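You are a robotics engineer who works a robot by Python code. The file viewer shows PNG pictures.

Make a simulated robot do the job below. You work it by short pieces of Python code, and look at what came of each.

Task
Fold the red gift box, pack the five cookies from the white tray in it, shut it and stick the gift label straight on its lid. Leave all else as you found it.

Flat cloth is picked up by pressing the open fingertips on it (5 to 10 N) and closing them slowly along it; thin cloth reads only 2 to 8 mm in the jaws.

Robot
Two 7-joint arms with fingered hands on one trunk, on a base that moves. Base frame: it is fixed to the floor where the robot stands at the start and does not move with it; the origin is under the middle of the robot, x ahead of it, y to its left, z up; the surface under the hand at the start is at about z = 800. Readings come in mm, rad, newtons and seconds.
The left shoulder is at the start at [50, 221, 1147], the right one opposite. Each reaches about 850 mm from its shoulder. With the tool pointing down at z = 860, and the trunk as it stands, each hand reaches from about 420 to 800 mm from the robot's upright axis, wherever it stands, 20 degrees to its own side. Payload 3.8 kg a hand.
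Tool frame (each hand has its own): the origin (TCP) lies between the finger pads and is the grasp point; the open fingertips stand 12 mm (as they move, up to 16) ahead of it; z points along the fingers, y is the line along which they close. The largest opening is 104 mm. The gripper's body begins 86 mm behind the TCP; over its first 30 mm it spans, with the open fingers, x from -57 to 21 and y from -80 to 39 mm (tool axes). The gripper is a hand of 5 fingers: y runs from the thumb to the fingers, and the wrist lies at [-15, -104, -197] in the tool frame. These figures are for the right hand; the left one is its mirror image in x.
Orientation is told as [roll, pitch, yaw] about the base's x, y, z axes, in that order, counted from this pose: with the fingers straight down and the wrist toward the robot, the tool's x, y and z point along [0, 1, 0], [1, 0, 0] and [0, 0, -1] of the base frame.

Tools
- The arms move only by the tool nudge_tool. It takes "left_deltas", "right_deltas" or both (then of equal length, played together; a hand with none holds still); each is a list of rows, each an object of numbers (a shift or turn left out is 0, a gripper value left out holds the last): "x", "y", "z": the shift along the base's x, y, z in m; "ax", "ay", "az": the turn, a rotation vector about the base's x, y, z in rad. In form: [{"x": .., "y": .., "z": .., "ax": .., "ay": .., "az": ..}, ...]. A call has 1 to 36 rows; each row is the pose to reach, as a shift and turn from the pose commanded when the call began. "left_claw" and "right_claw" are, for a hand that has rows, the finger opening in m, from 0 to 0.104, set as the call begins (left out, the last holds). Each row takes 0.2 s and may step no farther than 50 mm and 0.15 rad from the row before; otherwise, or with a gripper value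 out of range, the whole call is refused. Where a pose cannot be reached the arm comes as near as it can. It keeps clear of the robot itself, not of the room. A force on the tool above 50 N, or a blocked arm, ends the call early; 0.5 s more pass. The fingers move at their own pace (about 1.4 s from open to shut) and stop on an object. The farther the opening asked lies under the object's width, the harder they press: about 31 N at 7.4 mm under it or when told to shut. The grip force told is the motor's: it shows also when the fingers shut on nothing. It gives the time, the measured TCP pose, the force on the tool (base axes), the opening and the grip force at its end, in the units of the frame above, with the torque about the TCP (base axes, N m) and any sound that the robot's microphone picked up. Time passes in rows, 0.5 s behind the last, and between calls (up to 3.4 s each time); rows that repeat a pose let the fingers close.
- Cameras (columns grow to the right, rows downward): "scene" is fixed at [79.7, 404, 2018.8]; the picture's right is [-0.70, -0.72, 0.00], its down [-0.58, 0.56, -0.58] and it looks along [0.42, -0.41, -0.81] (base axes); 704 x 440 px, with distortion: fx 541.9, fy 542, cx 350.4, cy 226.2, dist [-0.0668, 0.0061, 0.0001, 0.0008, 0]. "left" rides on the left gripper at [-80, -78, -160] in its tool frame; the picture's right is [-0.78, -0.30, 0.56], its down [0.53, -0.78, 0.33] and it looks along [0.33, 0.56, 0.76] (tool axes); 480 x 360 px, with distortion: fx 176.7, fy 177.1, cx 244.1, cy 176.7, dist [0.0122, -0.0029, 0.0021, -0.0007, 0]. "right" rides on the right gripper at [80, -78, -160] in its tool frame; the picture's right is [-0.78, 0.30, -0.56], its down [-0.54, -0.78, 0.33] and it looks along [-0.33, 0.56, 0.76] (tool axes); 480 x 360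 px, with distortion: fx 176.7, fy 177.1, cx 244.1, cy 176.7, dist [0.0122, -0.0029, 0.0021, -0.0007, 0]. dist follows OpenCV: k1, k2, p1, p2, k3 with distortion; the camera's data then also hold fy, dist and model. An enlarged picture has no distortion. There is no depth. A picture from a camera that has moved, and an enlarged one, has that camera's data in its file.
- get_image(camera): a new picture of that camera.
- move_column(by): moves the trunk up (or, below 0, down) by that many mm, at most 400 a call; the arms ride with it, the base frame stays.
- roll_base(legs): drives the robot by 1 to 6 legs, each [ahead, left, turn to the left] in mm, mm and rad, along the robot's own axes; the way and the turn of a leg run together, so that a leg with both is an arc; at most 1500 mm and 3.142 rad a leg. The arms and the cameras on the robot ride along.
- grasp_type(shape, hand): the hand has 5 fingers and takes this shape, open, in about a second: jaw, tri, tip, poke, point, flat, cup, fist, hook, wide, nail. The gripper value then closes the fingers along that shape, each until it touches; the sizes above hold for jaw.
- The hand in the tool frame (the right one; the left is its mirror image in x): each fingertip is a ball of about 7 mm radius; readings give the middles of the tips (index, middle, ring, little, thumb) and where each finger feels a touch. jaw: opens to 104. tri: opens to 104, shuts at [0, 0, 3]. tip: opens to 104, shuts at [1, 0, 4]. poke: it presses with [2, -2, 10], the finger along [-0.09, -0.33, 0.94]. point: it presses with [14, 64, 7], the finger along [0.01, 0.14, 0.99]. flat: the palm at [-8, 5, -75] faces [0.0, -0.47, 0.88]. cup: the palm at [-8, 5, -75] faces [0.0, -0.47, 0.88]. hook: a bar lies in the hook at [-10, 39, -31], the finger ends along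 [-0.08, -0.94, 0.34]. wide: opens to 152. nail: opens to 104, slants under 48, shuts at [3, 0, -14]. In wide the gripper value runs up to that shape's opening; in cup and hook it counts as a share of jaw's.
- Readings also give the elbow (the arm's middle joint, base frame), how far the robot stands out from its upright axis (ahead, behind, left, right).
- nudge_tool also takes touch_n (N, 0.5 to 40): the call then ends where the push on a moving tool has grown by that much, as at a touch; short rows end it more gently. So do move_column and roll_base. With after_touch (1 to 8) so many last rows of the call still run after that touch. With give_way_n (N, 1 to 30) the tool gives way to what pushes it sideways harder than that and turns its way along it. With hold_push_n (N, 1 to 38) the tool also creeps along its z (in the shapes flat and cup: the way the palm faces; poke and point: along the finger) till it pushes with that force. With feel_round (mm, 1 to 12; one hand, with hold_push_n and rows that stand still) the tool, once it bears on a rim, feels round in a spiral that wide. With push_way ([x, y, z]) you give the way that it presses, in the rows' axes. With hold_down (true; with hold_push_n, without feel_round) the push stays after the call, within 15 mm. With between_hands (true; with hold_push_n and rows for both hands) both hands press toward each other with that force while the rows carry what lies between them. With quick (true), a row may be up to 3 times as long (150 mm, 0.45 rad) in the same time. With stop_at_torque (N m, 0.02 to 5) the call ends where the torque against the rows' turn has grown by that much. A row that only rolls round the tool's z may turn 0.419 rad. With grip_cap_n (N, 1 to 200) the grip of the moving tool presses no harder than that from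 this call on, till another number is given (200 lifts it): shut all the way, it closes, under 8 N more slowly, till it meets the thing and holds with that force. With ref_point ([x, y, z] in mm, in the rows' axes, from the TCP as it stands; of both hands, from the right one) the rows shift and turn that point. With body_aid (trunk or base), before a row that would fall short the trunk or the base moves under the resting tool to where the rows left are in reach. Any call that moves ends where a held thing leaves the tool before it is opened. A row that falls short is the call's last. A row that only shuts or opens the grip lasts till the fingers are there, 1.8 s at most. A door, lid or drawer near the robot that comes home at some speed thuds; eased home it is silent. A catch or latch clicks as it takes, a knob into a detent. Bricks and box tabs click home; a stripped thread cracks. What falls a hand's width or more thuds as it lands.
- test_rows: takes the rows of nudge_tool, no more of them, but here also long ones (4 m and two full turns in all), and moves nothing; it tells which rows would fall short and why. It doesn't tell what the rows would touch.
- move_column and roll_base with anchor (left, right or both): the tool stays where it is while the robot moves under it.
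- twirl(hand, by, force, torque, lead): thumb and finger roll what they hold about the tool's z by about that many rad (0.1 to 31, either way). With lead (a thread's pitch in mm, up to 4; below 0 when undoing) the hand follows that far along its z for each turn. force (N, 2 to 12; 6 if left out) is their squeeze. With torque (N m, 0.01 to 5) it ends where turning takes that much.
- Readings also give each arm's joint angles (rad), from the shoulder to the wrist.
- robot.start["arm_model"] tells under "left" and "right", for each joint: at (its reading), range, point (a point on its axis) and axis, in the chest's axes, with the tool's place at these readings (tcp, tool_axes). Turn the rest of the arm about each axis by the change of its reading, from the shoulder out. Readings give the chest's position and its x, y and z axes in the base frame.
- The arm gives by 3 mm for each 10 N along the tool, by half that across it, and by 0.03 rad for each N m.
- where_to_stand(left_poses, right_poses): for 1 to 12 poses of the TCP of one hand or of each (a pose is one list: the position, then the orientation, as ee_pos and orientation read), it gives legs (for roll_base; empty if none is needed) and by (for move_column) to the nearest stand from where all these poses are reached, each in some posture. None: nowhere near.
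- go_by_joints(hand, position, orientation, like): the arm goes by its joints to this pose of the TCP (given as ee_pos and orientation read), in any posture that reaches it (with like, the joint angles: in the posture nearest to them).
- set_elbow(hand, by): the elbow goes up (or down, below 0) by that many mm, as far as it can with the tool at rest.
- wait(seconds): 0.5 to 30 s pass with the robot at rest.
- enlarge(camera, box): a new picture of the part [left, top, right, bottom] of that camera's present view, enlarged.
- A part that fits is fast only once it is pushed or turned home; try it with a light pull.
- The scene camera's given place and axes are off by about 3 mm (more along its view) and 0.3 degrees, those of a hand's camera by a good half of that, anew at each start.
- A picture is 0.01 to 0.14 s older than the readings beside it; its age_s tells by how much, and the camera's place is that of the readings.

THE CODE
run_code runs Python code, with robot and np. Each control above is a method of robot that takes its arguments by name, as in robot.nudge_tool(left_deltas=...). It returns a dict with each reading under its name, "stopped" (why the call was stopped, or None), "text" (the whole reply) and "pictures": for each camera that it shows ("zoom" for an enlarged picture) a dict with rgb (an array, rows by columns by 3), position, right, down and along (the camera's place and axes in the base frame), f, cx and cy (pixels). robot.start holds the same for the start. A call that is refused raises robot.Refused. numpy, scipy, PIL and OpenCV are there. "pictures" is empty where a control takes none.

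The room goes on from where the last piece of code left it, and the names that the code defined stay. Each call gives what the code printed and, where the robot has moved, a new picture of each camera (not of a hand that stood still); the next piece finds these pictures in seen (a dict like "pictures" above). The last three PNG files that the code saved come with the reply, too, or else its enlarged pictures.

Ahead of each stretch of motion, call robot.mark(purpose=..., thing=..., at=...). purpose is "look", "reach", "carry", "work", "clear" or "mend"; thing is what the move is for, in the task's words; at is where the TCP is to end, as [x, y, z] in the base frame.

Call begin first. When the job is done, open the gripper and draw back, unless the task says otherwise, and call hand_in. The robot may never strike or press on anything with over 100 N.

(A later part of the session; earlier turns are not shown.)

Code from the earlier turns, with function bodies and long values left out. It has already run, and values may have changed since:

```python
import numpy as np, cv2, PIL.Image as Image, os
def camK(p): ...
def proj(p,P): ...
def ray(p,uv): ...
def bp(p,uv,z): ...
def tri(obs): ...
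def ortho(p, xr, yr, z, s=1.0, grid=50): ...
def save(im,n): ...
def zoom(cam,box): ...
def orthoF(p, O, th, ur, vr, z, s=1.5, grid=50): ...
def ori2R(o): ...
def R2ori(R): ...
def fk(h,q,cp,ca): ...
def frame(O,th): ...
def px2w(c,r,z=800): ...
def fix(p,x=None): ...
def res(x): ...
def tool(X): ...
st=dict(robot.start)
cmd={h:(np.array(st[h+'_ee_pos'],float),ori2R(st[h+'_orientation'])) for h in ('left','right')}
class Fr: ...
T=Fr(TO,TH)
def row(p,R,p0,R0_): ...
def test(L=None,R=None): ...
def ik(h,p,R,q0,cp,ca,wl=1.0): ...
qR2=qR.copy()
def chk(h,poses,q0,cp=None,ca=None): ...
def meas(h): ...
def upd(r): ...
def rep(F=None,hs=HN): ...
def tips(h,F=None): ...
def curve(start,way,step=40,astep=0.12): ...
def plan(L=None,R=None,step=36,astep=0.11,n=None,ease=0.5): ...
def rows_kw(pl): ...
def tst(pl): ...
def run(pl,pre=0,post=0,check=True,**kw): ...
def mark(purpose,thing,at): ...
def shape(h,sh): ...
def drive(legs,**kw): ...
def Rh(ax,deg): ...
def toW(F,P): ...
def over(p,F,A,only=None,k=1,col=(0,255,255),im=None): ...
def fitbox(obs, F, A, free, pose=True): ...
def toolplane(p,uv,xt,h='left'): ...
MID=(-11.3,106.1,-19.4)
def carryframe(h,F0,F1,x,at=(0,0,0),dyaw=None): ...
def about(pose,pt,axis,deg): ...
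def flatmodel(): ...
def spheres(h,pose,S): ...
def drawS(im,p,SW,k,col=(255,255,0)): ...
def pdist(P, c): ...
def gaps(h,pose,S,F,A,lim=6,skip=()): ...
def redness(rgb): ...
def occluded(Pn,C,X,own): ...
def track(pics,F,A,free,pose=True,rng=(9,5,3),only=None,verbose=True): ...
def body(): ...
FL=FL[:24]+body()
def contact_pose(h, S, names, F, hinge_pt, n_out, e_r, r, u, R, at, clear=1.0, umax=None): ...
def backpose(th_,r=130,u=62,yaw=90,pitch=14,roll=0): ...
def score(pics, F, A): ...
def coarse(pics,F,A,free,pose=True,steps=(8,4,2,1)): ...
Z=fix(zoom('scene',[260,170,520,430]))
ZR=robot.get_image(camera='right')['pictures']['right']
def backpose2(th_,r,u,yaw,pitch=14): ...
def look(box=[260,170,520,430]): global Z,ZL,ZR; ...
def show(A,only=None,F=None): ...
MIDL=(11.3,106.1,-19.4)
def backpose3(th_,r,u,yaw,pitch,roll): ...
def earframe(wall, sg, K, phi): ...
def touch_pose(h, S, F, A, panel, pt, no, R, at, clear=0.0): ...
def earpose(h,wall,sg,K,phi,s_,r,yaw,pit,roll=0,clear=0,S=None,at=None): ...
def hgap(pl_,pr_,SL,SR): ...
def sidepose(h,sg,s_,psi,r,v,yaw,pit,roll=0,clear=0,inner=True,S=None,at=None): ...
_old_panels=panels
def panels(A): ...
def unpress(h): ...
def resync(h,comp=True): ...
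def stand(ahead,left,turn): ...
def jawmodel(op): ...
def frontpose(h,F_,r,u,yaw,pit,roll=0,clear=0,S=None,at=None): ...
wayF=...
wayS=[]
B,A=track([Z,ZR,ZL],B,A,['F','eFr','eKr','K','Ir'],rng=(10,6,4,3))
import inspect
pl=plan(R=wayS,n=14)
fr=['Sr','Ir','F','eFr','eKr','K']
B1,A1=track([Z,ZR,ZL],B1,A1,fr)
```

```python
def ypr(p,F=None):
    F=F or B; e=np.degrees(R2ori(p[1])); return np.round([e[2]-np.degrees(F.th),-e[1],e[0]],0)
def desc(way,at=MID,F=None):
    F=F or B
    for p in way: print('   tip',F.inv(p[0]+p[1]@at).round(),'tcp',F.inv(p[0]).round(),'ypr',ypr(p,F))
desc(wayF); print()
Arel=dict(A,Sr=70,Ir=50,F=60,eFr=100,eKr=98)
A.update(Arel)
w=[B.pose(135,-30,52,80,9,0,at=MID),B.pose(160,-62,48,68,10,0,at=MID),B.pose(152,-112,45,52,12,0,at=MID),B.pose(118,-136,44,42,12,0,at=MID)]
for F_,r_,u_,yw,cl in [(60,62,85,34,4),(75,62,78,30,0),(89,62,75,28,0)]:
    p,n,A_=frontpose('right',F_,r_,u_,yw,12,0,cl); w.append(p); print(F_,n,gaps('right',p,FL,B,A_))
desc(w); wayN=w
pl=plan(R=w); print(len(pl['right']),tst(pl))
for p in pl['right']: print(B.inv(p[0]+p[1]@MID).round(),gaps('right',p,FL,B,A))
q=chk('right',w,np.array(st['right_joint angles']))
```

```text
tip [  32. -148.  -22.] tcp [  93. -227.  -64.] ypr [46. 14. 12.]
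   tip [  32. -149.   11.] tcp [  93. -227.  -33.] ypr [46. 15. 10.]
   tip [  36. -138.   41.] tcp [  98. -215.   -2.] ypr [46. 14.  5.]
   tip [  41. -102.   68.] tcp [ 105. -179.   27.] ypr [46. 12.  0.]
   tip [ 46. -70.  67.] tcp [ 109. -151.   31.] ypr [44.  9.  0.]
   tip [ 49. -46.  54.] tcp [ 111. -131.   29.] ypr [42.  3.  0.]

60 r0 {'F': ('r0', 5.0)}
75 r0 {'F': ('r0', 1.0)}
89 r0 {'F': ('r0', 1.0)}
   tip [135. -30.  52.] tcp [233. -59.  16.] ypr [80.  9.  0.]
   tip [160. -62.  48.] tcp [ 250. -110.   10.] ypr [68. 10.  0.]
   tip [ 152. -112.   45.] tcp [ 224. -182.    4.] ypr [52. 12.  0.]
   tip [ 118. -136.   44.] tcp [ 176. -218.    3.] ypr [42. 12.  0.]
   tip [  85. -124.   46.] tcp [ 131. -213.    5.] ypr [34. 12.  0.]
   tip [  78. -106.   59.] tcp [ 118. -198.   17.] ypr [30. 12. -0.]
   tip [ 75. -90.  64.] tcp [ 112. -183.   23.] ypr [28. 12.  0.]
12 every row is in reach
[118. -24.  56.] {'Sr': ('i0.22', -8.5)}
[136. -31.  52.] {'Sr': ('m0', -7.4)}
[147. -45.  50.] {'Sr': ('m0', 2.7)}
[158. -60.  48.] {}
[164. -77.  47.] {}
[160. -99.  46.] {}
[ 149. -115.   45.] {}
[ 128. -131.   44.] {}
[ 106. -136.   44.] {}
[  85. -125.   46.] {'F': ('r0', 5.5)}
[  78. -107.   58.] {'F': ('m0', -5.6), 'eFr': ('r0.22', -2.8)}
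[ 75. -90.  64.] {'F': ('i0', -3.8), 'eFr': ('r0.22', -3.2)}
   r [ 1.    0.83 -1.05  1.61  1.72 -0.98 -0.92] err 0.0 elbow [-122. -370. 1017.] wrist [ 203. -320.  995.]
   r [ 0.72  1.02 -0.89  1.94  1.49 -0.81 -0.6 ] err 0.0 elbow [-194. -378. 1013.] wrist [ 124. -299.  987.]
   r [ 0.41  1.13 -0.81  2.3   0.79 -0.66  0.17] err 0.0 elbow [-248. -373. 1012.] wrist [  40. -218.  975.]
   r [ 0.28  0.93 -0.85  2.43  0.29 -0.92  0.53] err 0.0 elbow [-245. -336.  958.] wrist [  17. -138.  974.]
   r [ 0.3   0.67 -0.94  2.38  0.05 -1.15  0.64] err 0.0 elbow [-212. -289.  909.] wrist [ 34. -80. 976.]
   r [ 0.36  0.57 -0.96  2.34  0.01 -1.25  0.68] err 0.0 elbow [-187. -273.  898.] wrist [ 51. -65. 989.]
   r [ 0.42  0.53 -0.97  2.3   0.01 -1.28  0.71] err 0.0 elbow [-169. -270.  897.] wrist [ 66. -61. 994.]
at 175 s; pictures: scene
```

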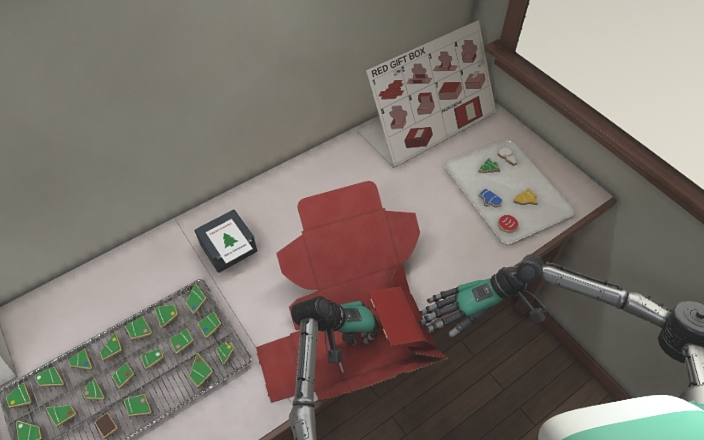

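```python
w=[B.pose(140,-28,52,80,9,0,at=MID),B.pose(163,-62,48,70,10,0,at=MID),B.pose(155,-112,40,58,12,0,at=MID),B.pose(118,-142,36,50,12,0,at=MID)]
for F_,r_,u_,yw,cl in [(52,62,80,46,4),(72,62,72,44,0),(90,62,70,42,0)]:
    p,n,A_=frontpose('right',F_,r_,u_,yw,12,0,cl); w.append(p); print(F_,n,gaps('right',p,FL,B,A_))
desc(w); wayN=w
upd(robot.wait(seconds=4))
mark('work','red gift box: front wall',w[-1][0])
pl=plan(R=w,n=15); r=run(pl); rep(B)
look([260,170,520,430]); A1=dict(A,F=90)
B1,A1=coarse([Z,ZR,ZL],B,A1,['Sr','Ir','F','eFr','eKr'],pose=False); B1,A1=track([Z,ZR,ZL],B1,A1,['Sr','Ir','F','eFr','eKr','K']); show(A1,F=B1)
```

```text
52 r0 {'F': ('r0', 5.0)}
72 r0 {'F': ('r0', 1.0)}
90 r0 {'F': ('r0', 1.0)}
   tip [140. -28.  52.] tcp [238. -57.  16.] ypr [80.  9.  0.]
   tip [163. -62.  48.] tcp [ 254. -107.   10.] ypr [70. 10.  0.]
   tip [ 155. -112.   40.] tcp [ 234. -174.   -1.] ypr [58. 12.  0.]
   tip [ 118. -142.   36.] tcp [ 187. -215.   -5.] ypr [50. 12.  0.]
   tip [  80. -133.   37.] tcp [ 144. -210.   -4.] ypr [46. 12.  0.]
   tip [  72. -114.   55.] tcp [ 133. -193.   14.] ypr [44. 12.  0.]
   tip [ 70. -94.  64.] tcp [ 128. -176.   23.] ypr [42. 12.  0.]
t 182.2 stopped: None
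  left uvw [-44.5   1.6  14.4] ypr [-89.4   0.1   0.3] err [-1.4 -0.8  5.5] F [ 0.3  0.6 18.6] M [0.17, 0.0, -0.03] w 14.5 0.0 q [ 1.17  0.63 -1.02  1.12  1.71 -1.34 -1.28]
  right uvw [ 128.3 -177.6   23.7] ypr [41.7 11.8  0.2] err [-1.5  0.8  0.7] F [-0.5 -0.5  0.1] M [0.0, -0.01, 0.03] w 0.0 0.0 q [ 0.88  0.84 -1.31  2.3   0.34 -0.98  0.82]
  | left_touch: [[-10.5, 14.9, 12.6], -, -, -, [-3.0, -17.3, 12.3]]
  | right_touch: [-, -, [-35.3, 105.0, -22.4], -, -]
coarse [0. 0. 0.] {'Sr': np.float64(70.0), 'Ir': np.float64(47.0), 'F': np.float64(94.0), 'eFr': np.float64(100.0), 'eKr': np.float64(94.0)} 7946.0
shift [2.2 0.2 0.7] {'Sr': 70.1, 'Ir': 47.2, 'F': 89.2, 'eFr': 95.3, 'eKr': 91.3, 'K': 36.8} n 544 med 0.7
at 182 s; pictures: scene, right, o1.png, o2.png, o3.png
```

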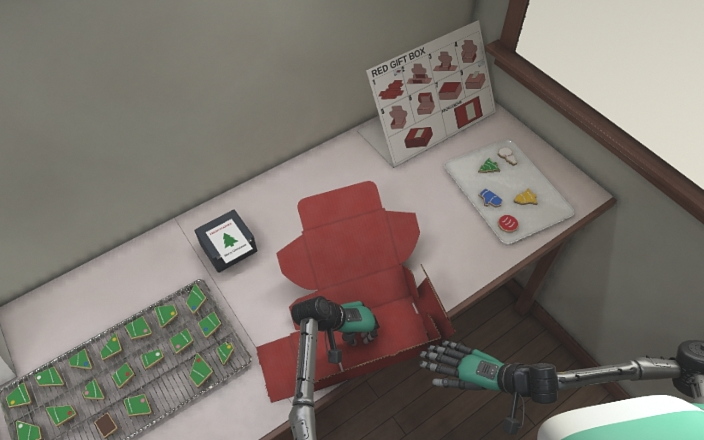

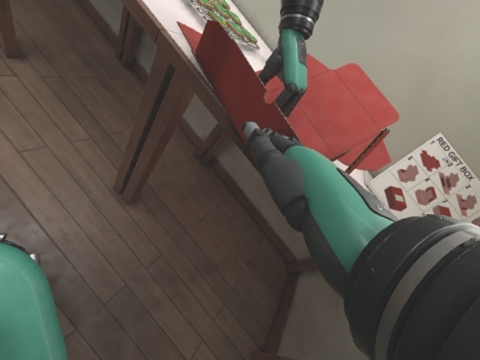

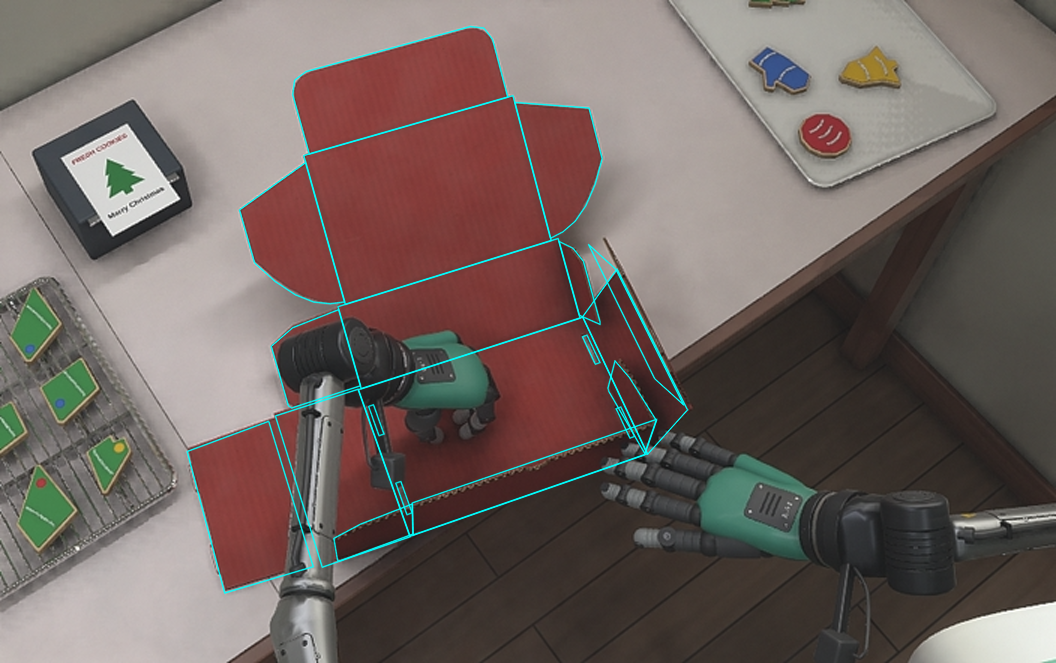

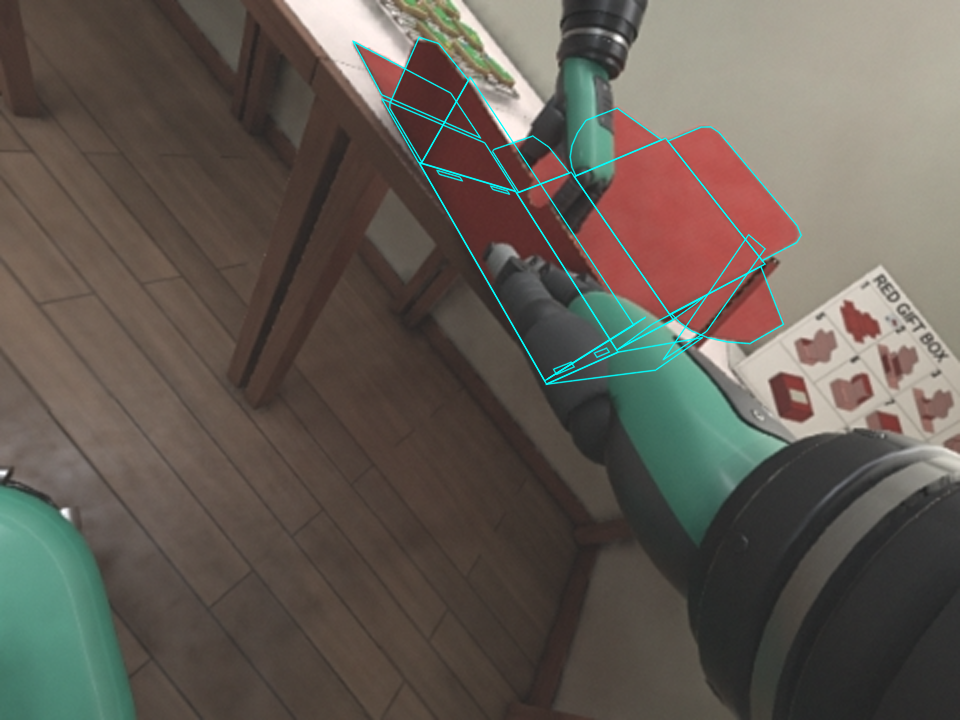

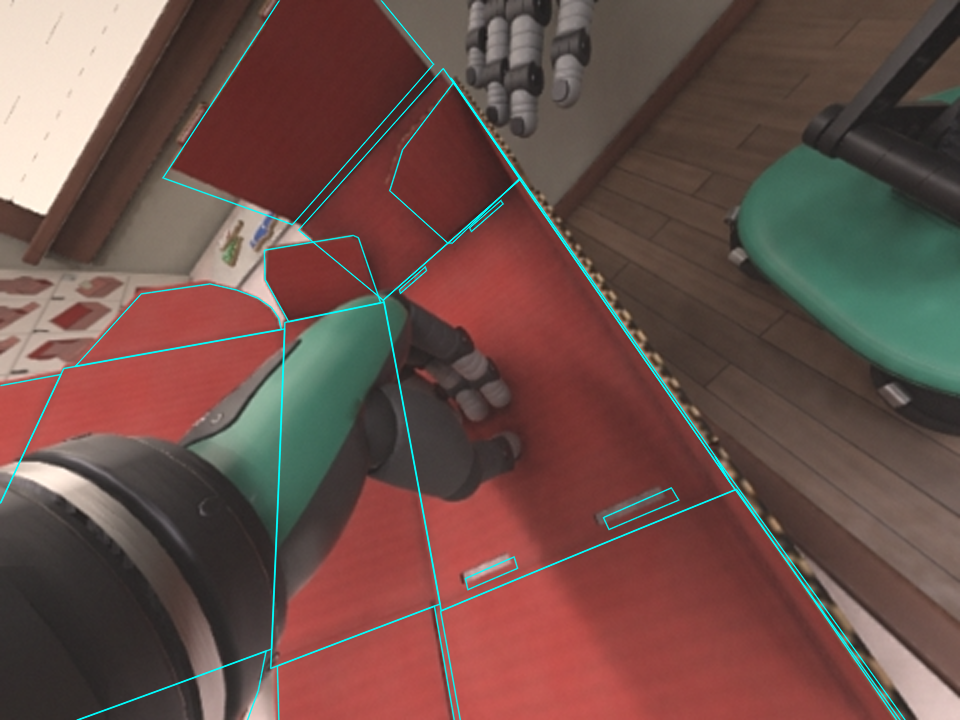

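```python
B=B1; A.update(Sr=69.5,Ir=45,F=83,eFr=96,eKr=92,K=37.5)
print(st['robot x, y, heading'],st['chest position'],np.round(st['chest axes'],2)); print([l for l in st['text'].split('\n') if 'stands' in l or 'ahead' in l])
rp=np.r_[st['robot x, y, heading'][:2],800]; print('robot in B',B.inv(rp),'heading rel',np.degrees(st['robot x, y, heading'][2]-B.th), 'in T',T.inv(rp))
```

```text
[-145.3, 106.3, -0.432] [-140.1, 100.7, 1151.9] [[ 0.9  -0.41 -0.14]
 [ 0.41  0.91  0.  ]
 [ 0.13 -0.06  0.99]]
['stands out: [633.0, 382.0, 447.0, 481.0]']
robot in B [ 123.36091583 -567.402692      0.        ] heading rel 0.015765067071199155 in T [ -19.51056822 -537.1740111     0.        ]
at 182 s; pictures: none, as the robot has not moved
```

```python
def lidpose(h,K_,r,u,yaw,pit,roll,clear=0,S=None,at=None,panel=None):
    t=np.radians(K_); A_=dict(A,K=K_,lid=0); er=np.array([0,np.cos(t),np.sin(t)]); no=np.array([0,np.sin(t),-np.cos(t)])
    at=at if at is not None else (MID if h=='right' else MIDL)
    p,n=touch_pose(h,S or FL,B,A_,panel or ('wr' if u>0 else 'wl'),np.array([u,77,2.])+er*r,no,B.R(yaw,pit,roll),at,clear); return p,n,A_
q0=np.array(st['right_joint angles'])
for d in (0,70):
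    cp,ca=stand(d,0,0); print('drive',d)
    for K_,r_,u_,yw,pt,rl in [(40,165,145,75,25,0),(40,165,150,65,28,0),(64,170,145,80,25,0),(88,170,140,88,25,0),(88,170,145,80,30,0),(88,170,145,60,15,40)]:
        p,n,A_=lidpose('right',K_,r_,u_,yw,pt,rl); q,e,pts=ik('right',p[0],p[1],qR2,cp,ca)
        print(K_,yw,pt,rl,n,'tip',B.inv(p[0]+p[1]@MID).round(),gaps('right',p,FL,B,A_,lim=12),'err',round(e,1),q.round(2),'sw',round(np.linalg.norm(pts[5]-pts[1])))
```

```text
drive 0
40 75 25 0 i0.22 tip [145. 224.  84.] {'wr': ('i0.22', 1.0)} err 68.4 [ 1.39  0.16 -1.13  0.19  2.27 -1.09 -1.69] sw 623
40 65 28 0 i0.22 tip [150. 224.  83.] {'wr': ('i0.22', 1.0)} err 37.4 [ 1.32  0.14 -0.82  0.19  2.04 -1.   -1.65] sw 623
64 80 25 0 i0.22 tip [145. 184. 139.] {'wr': ('i0.22', 1.0)} err 44.4 [ 1.44  0.17 -0.86  0.19  1.97 -1.28 -1.64] sw 623
88 88 25 0 i0.22 tip [140. 117. 171.] {'wr': ('i0.22', 1.0)} err 15.9 [ 1.48  0.18 -0.89  0.19  1.99 -1.48 -1.66] sw 623
88 80 30 0 i0.22 tip [145. 121. 171.] {'wr': ('i0.22', 1.0)} err 0.0 [ 1.25  0.24 -0.45  0.52  1.67 -1.4  -1.49] sw 614
88 60 15 40 t0 tip [145. 137. 170.] {'wr': ('t0', 1.1)} err 21.8 [ 1.49  0.19 -0.93  0.19  2.05 -1.58 -0.95] sw 623
drive 70
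40 75 25 0 i0.22 tip [145. 224.  84.] {'wr': ('i0.22', 1.0)} err 13.7 [ 1.36  0.18 -1.11  0.19  2.26 -1.2  -1.7 ] sw 623
40 65 28 0 i0.22 tip [150. 224.  83.] {'wr': ('i0.22', 1.0)} err 0.0 [ 1.04  0.3  -0.57  0.71  1.73 -1.04 -1.39] sw 602
64 80 25 0 i0.22 tip [145. 184. 139.] {'wr': ('i0.22', 1.0)} err 0.0 [ 1.21  0.27 -0.53  0.6   1.66 -1.37 -1.45] sw 610
88 88 25 0 i0.22 tip [140. 117. 171.] {'wr': ('i0.22', 1.0)} err 0.0 [ 1.11  0.45 -0.64  0.99  1.82 -1.42 -1.31] sw 574
88 80 30 0 i0.22 tip [145. 121. 171.] {'wr': ('i0.22', 1.0)} err 0.0 [ 0.95  0.52 -0.57  1.19  1.83 -1.25 -1.23] sw 546
88 60 15 40 t0 tip [145. 137. 170.] {'wr': ('t0', 1.1)} err 0.0 [ 1.15  0.44 -0.67  0.93  1.9  -1.52 -0.64] sw 581
at 182 s; pictures: none, as the robot has not moved
```

```python
w1=[B.pose(100,-122,66,46,12,0,at=MID),B.pose(170,-122,70,54,16,0,at=MID),B.pose(212,-60,76,62,22,0,at=MID),B.pose(218,20,78,66,26,0,at=MID)]
pl1=plan(R=w1); print(len(pl1['right']),tst(pl1))
for p in pl1['right']: print(B.inv(p[0]+p[1]@MID).round(),gaps('right',p,FL,B,A,lim=15))
cp,ca=stand(80,0,0)
w2=[B.pose(218,150,66,66,28,0,at=MID),B.pose(192,210,66,68,28,0,at=MID)]
for K_,r_,u_,yw,pt,rl,cl in [(38,170,152,70,26,0,6),(52,172,152,76,22,0,0),(70,174,152,82,20,0,0),(88,174,152,86,18,0,0)]:
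    p,n,A_=lidpose('right',K_,r_,u_,yw,pt,rl,cl); w2.append(p); print(K_,n,gaps('right',p,FL,B,A_,lim=15))
desc(w2); 
for p in w2[:3]: print(gaps('right',p,FL,B,A,lim=25))
q=chk('right',w2,qR2,cp,ca)
for p in w2: print(round(np.linalg.norm(ik('right',p[0],p[1],q,cp,ca)[2][5]-ik('right',p[0],p[1],q,cp,ca)[2][1])),end=' ')
chk('left',[meas('left')],np.array(st['left_joint angles']),cp,ca)
```

```text
10 every row is in reach
[  80. -110.   65.] {'F': ('r0', 7.8), 'eFr': ('r0', 12.2)}
[ 100. -122.   66.] {}
[ 127. -126.   67.] {}
[ 161. -124.   69.] {}
[ 187. -110.   72.] {}
[204. -81.  75.] {}
[214. -52.  76.] {}
[219. -24.  77.] {}
[220.   1.  78.] {}
[218.  20.  78.] {}
38 i0.22 {'wr': ('i0.22', 7.0)}
52 i0.22 {'wr': ('i0.22', 1.0)}
70 i0.22 {'wr': ('i0.22', 1.0)}
88 i0.22 {'wr': ('i0.22', 1.0)}
   tip [218. 150.  66.] tcp [291. 105.  -1.] ypr [66. 28.  0.]
   tip [192. 210.  66.] tcp [266. 168.  -1.] ypr [68. 28.  0.]
   tip [152. 234.  77.] tcp [230. 194.  13.] ypr [70. 26. -0.]
   tip [152. 211. 115.] tcp [238. 178.  58.] ypr [76. 22.  0.]
   tip [152. 171. 153.] tcp [243. 147.  98.] ypr [82. 20.  0.]
   tip [152. 118. 175.] tcp [246. 101. 123.] ypr [86. 18.  0.]
{}
{'wr': ('i0', 20.6)}
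{'wr': ('i0.22', 8.5)}
   r [ 0.72  0.62 -0.53  1.2   1.84 -1.02 -1.32] err 0.0 elbow [ -45. -359.  955.] wrist [ 266. -461.  924.]
   r [ 0.99  0.33 -0.43  0.7   1.67 -1.18 -1.49] err 0.0 elbow [  49. -321.  982.] wrist [ 338. -469.  924.]
   r [ 1.24  0.15 -0.37  0.27  1.55 -1.2  -1.63] err 0.1 elbow [ 110. -293. 1041.] wrist [ 385. -448.  945.]
   r [ 1.21  0.27 -0.56  0.57  1.62 -1.3  -1.43] err 0.0 elbow [  90. -316. 1033.] wrist [ 389. -452. 1001.]
   r [ 1.2   0.41 -0.7   0.84  1.75 -1.37 -1.3 ] err 0.0 elbow [  64. -345. 1033.] wrist [ 377. -449. 1048.]
   r [ 1.16  0.58 -0.78  1.16  1.84 -1.37 -1.17] err 0.0 elbow [  25. -376. 1031.] wrist [ 346. -433. 1079.]
545 603 622 612 590 552    l [ 1.02  0.88 -1.02  1.57  1.72 -1.22 -1.11] err 0.0 elbow [ 300.  373. 1029.] wrist [ 500.  111. 1012.]
at 182 s; pictures: scene
```

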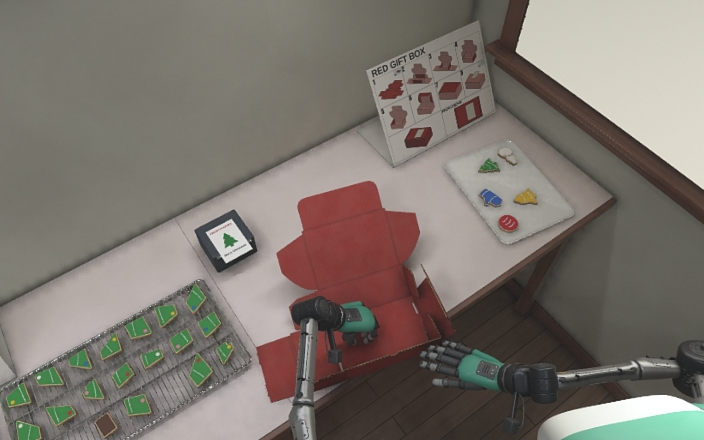

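```python
mark('reach','red gift box: back wall and lid',w2[2][0])
r=run(pl1); drive([[100,0,0]],anchor='left'); rep(B)
look([260,170,520,430])
B1,A1=track([Z,ZR,ZL],B,A,['Sr','Ir','F','eFr','eKr','K']); show(A1,F=B1)
```

```text
None [-54.7, 65.3, -0.423] [-46.4, 57.9, 1151.5]
t 187.9 stopped: None
  left uvw [-47.6   2.5  14.6] ypr [-90.1   0.1   0.3] err [-0.1  0.6  5.4] F [ 1.1  0.1 20.2] M [0.23, 0.02, 0.02] w 12.2 0.1 q [ 0.98  0.94 -1.    1.67  1.72 -1.2  -1.08]
  right uvw [289.9  76.5  14.2] ypr [65.7 26.  -0.1] err [0. 0. 0.] F [-0.8  0.4  0.5] M [-0.02, 0.02, 0.0] w 0.0 0.0 q [ 0.94  1.01 -1.11  1.53  2.29 -0.68 -1.34]
  | left_touch: [[-10.2, 15.2, 12.0], -, -, -, [-4.4, -17.1, 11.3]]
shift [-0.2  1.  -0.1] {'Sr': 70.4, 'Ir': 38.5, 'F': 84.4, 'eFr': 95.1, 'eKr': 92.3, 'K': 37.0} n 396 med 0.6
at 188 s; pictures: scene, right, o1.png, o2.png, o3.png
```

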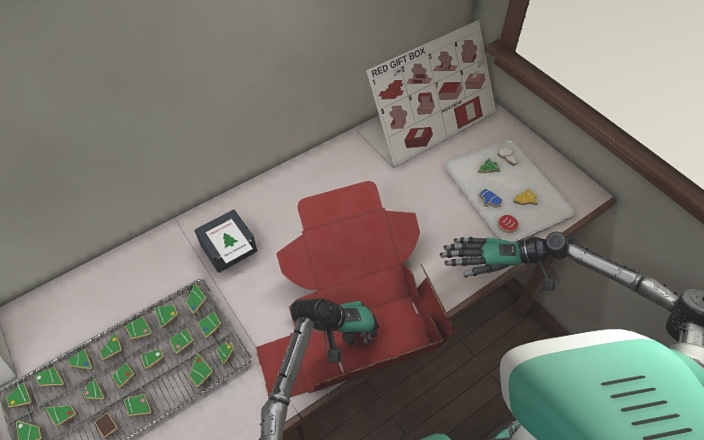

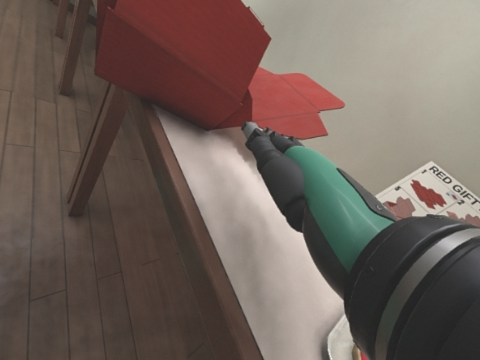

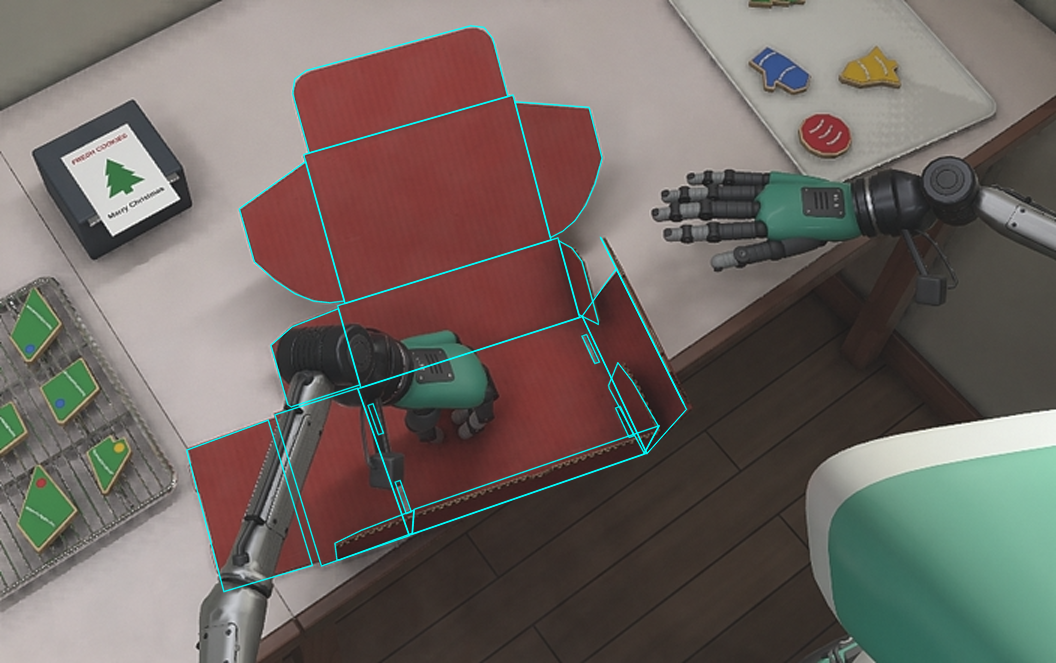

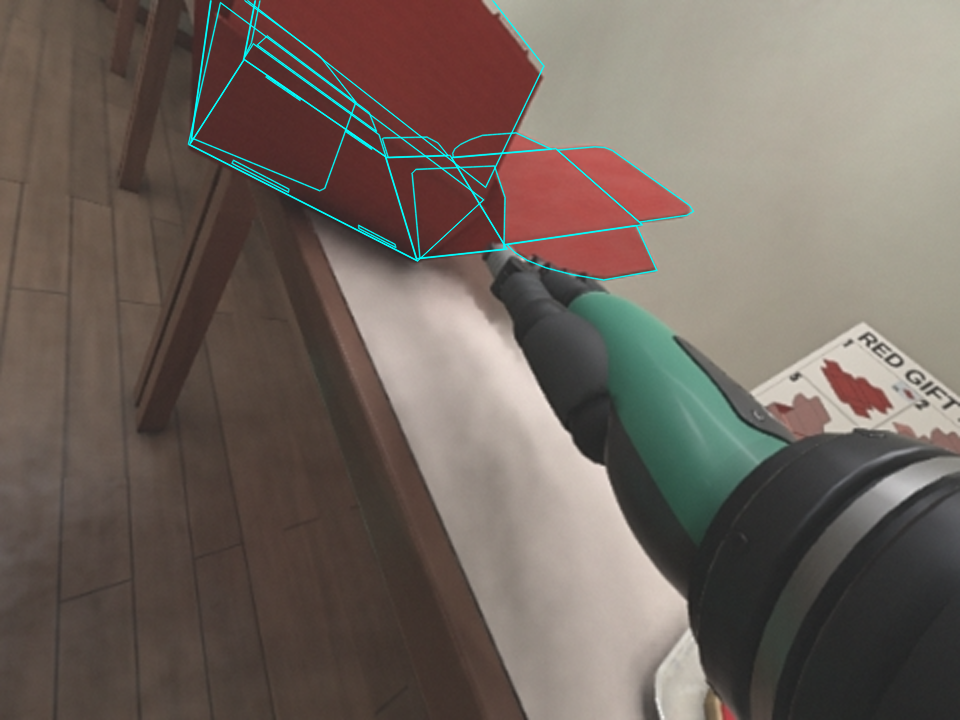

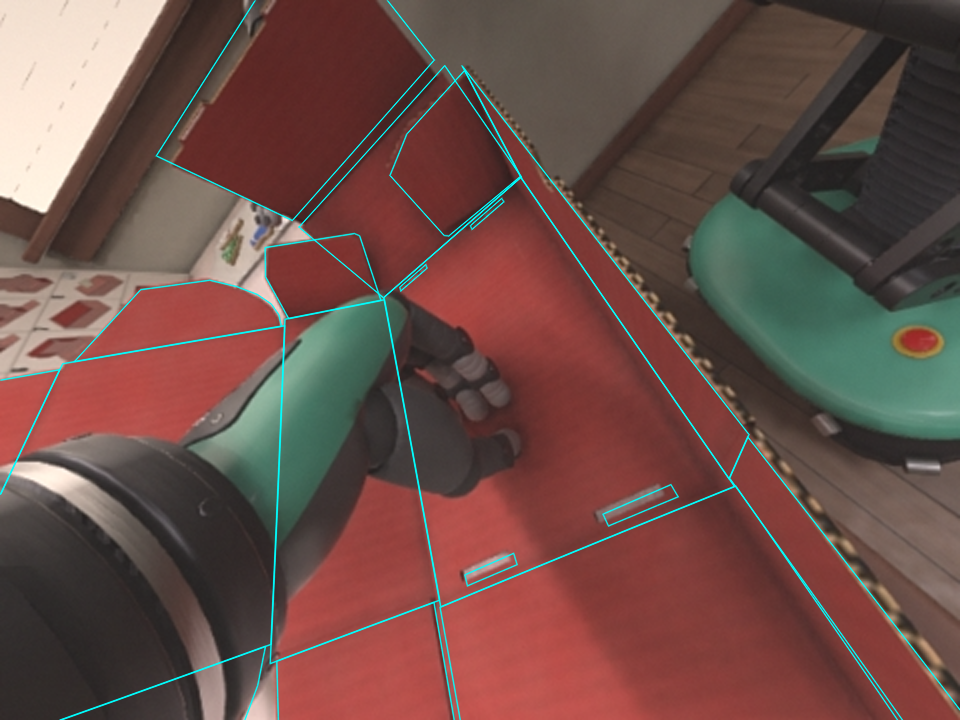

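```python
B=B1; A.update(Sr=70,Ir=39,F=83.5,eFr=95,eKr=92,K=37.2)
w2=[B.pose(212,160,68,66,28,0,at=MID),B.pose(188,212,68,68,28,0,at=MID)]
for K_,r_,u_,yw,pt,rl,cl in [(39,168,152,70,26,0,6),(54,172,152,76,22,0,0),(71,174,152,82,20,0,0),(87,174,152,86,18,0,0)]:
    p,n,A_=lidpose('right',K_,r_,u_,yw,pt,rl,cl); w2.append(p)
print(gaps('left',meas('left'),jawmodel(12),B,dict(A,K=90),lim=25))
pl=plan(R=w2,n=14); print(tst(pl))
mark('work','red gift box: back wall',w2[-1][0])
r=run(pl); rep(B)
look([260,130,540,410]); A1=dict(A,K=87,lid=0)
B1,A1=track([Z,ZR,ZL],B,A1,['Sr','Ir','F','eFr','eKr','K','lid']); show(A1,F=B1)
```

```text
{'base': ('m0', 0.2), 'table': ('m0', 3.2), 'K': ('l4', 16.9), 'lid': ('l4', 17.0), 'wl': ('w2', 10.0)}
every row is in reach
t 191.1 stopped: None
  left uvw [-46.6   1.9  14.1] ypr [-89.9   0.3   0.3] err [ 0.  -0.3  4.9] F [ 2.5  0.4 18.7] M [0.14, 0.08, 0.08] w 15.4 0.0 q [ 0.98  0.94 -1.    1.67  1.72 -1.2  -1.08]
  right uvw [246.4 102.3 123.4] ypr [86.2 17.9 -0.2] err [-1.4  0.1  0.7] F [-0.9 -0.2  0.4] M [0.03, 0.01, -0.03] w 0.0 0.1 q [ 1.35  0.78 -1.2   1.3   2.17 -1.15 -1.21]
  | left_touch: [[-9.4, 13.6, 11.8], -, -, -, [-3.4, -18.3, 11.5]]
  | right_touch: [[19.3, 78.2, -35.5], -, -, -, -]
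shift [ 0.2  0.1 -0. ] {'Sr': 70.6, 'Ir': 38.3, 'F': 83.6, 'eFr': 95.4, 'eKr': 93.9, 'K': 86.9, 'lid': 0.3} n 369 med 0.67
at 191 s; pictures: scene, right, left, o1.png, o2.png, o3.png
```

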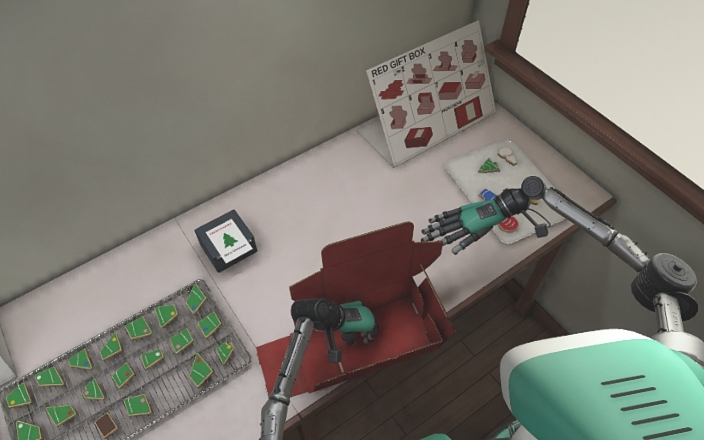

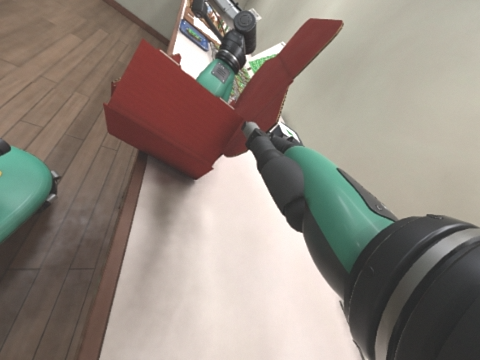

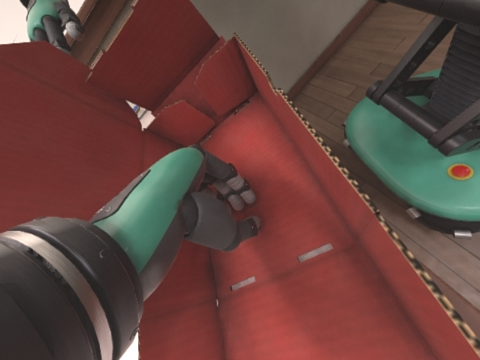

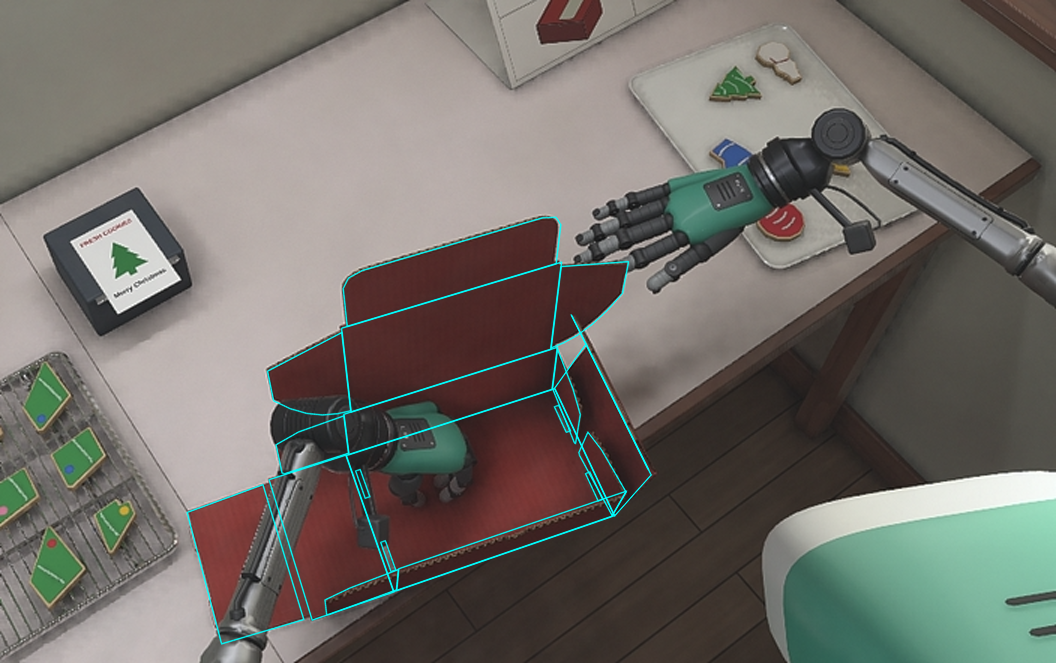

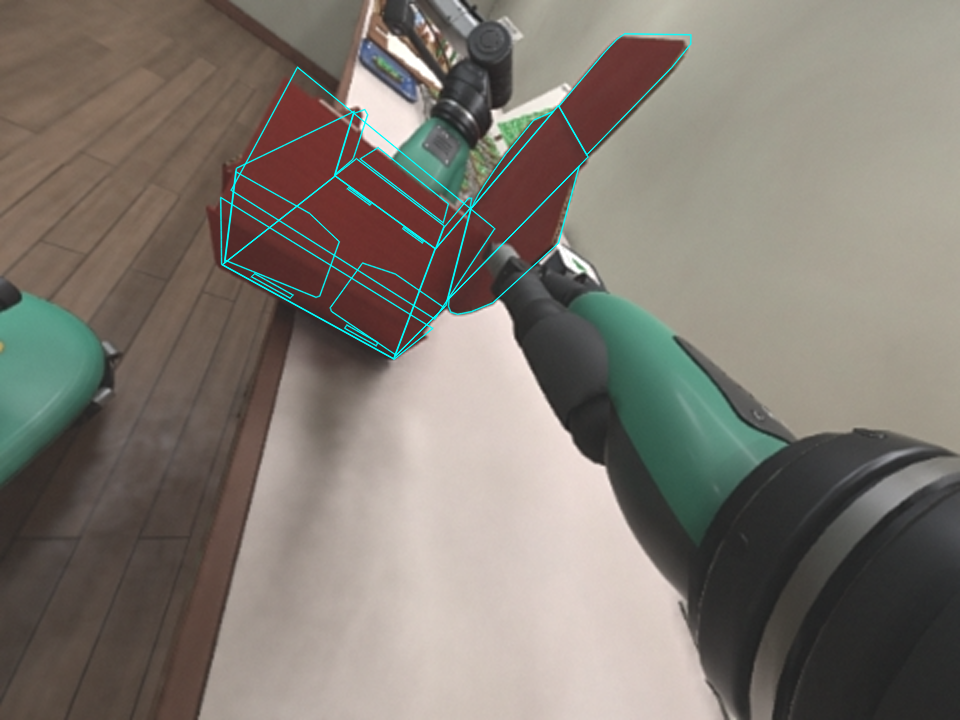

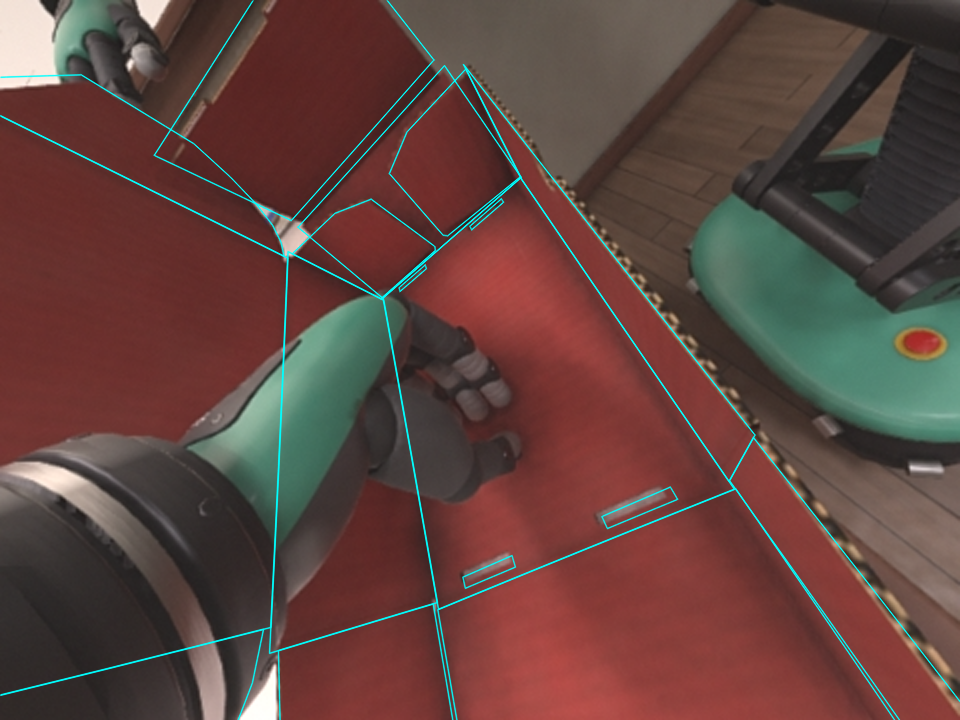

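```python
B=B1; A=A1
_,A2=coarse([Z,ZR,ZL],B,dict(A,Sr=66,Ir=43),['Sr','Ir'],pose=False,steps=(2,1)); _,A2=track([ZR,ZL],B,A2,['Sr','Ir'],pose=False,rng=(5,3)); A.update(Sr=A2['Sr'],Ir=A2['Ir'])
print(panels(A)['Ir'].round())
OP=62; TH=np.array([0,-(OP+14)/2,2.5]); JM=jawmodel(OP)
resync('left'); c0=B.inv(cmd['left'][0]); print(c0)
def thp(u,w,v=-8,yaw=-90,pit=0,roll=0,th=None): return B.pose(u,v,w,yaw,pit,roll,at=TH if th is None else th)
lift=[B.pose(c0[0],c0[1],50,-90,0,0)]
wl=lift+[thp(-60,110,-4),thp(0,172,-12),thp(75,194,-18),thp(135,184,-20),thp(152,160,-20),thp(140,142,-18),thp(112,138,-14),thp(84,128,-10),thp(65,112),thp(57,95)]
pl=plan(L=wl); print(len(pl['left']),tst(pl))
for p in pl['left']: print(B.inv(p[0]+p[1]@TH).round(),gaps('left',p,JM,B,A,lim=12),hgap(p,meas('right'),JM,FL))
```

```text
coarse [0. 0. 0.] {'Sr': np.float64(62.0), 'Ir': np.float64(51.0)} 9826.5
shift [0. 0. 0.] {'Sr': 63.3, 'Ir': 51.7} n 187 med 1.23
[[153. -74.  83.]
 [119. -71. 157.]
 [119.  71. 157.]
 [153.  74.  83.]]
[-46.82509091   1.89905738   8.78789367]
16 every row is in reach
[-85.   2.  24.] {} (189.2, 'l4', 'm0')
[-85.   2.  47.] {} (181.4, 'l4', 'm0')
[-79.   0.  74.] {} (169.8, 'l2', 'm0')
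[-65.  -3. 102.] {} (152.3, 'r2', 'i0')
[-47.  -6. 130.] {} (132.9, 'l1', 'i0')
[-21. -10. 158.] {} (109.7, 'l0', 'i0')
[  9. -13. 176.] {} (88.4, 'l0', 'i0')
[ 45. -16. 190.] {} (71.4, 'l0', 'i0')
[ 83. -18. 194.] {} (50.8, 'l0', 't0')
[122. -20. 188.] {} (32.0, 'l0', 't0')
[150. -20. 168.] {} (24.1, 'l0', 't1')
[138. -18. 141.] {'Ir': ('t0', 0.8)} (22.3, 'l2', 't0')
[107. -13. 137.] {'Ir': ('t1', 5.5)} (28.0, 'l2', 't0')
[ 82. -10. 127.] {} (45.6, 'l2', 't0')
[ 65.  -8. 111.] {'Ir': ('m0', -8.5)} (51.4, 'l4', 'i0')
[57. -8. 95.] {'Ir': ('l2', -10.6)} (56.6, 'l4', 'i0')
at 191 s; pictures: scene
```

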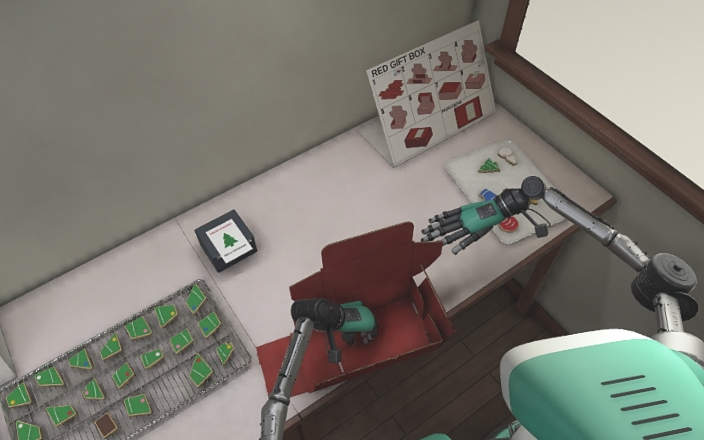

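```python
mark('reach','red gift box: right inner panel',wl[5][0])
r=run(plan(L=[B.pose(c0[0],c0[1],52,-90,0,0)],n=2))
r=run(plan(L=wl[1:6],n=11),left_claw=OP/1000); rep(B)
look([260,130,540,410])
B1,A1=track([Z,ZR,ZL],B,A,['Sr','Ir','F','eFr','eKr','K']); show(A1,F=B1); tips('left',B1)
```

```text
t 194.8 stopped: None
  left uvw [186.2 -19.8 159.2] ypr [-89.9  -0.3  -0.5] err [ 1.7  3.4 -3.3] F [0.5 0.  0. ] M [0.0, 0.0, 0.03] w 59.9 0.1 q [ 1.35  0.42 -1.12  1.71  1.53 -1.31 -0.4 ]
  right uvw [245.  103.1 121.1] ypr [86.2 18.   0. ] err [-0.3  0.9 -1.6] F [0.6 0.1 0. ] M [-0.03, 0.02, 0.0] w 95.9 0.2 q [ 1.35  0.78 -1.2   1.29  2.17 -1.16 -1.22]
shift [ 0.9 -0.9 -0.6] {'Sr': 62.0, 'Ir': 52.6, 'F': 82.2, 'eFr': 90.8, 'eKr': 93.7, 'K': 85.9} n 328 med 0.72
at 195 s; pictures: scene, right, left, o1.png, o2.png, o3.png
```

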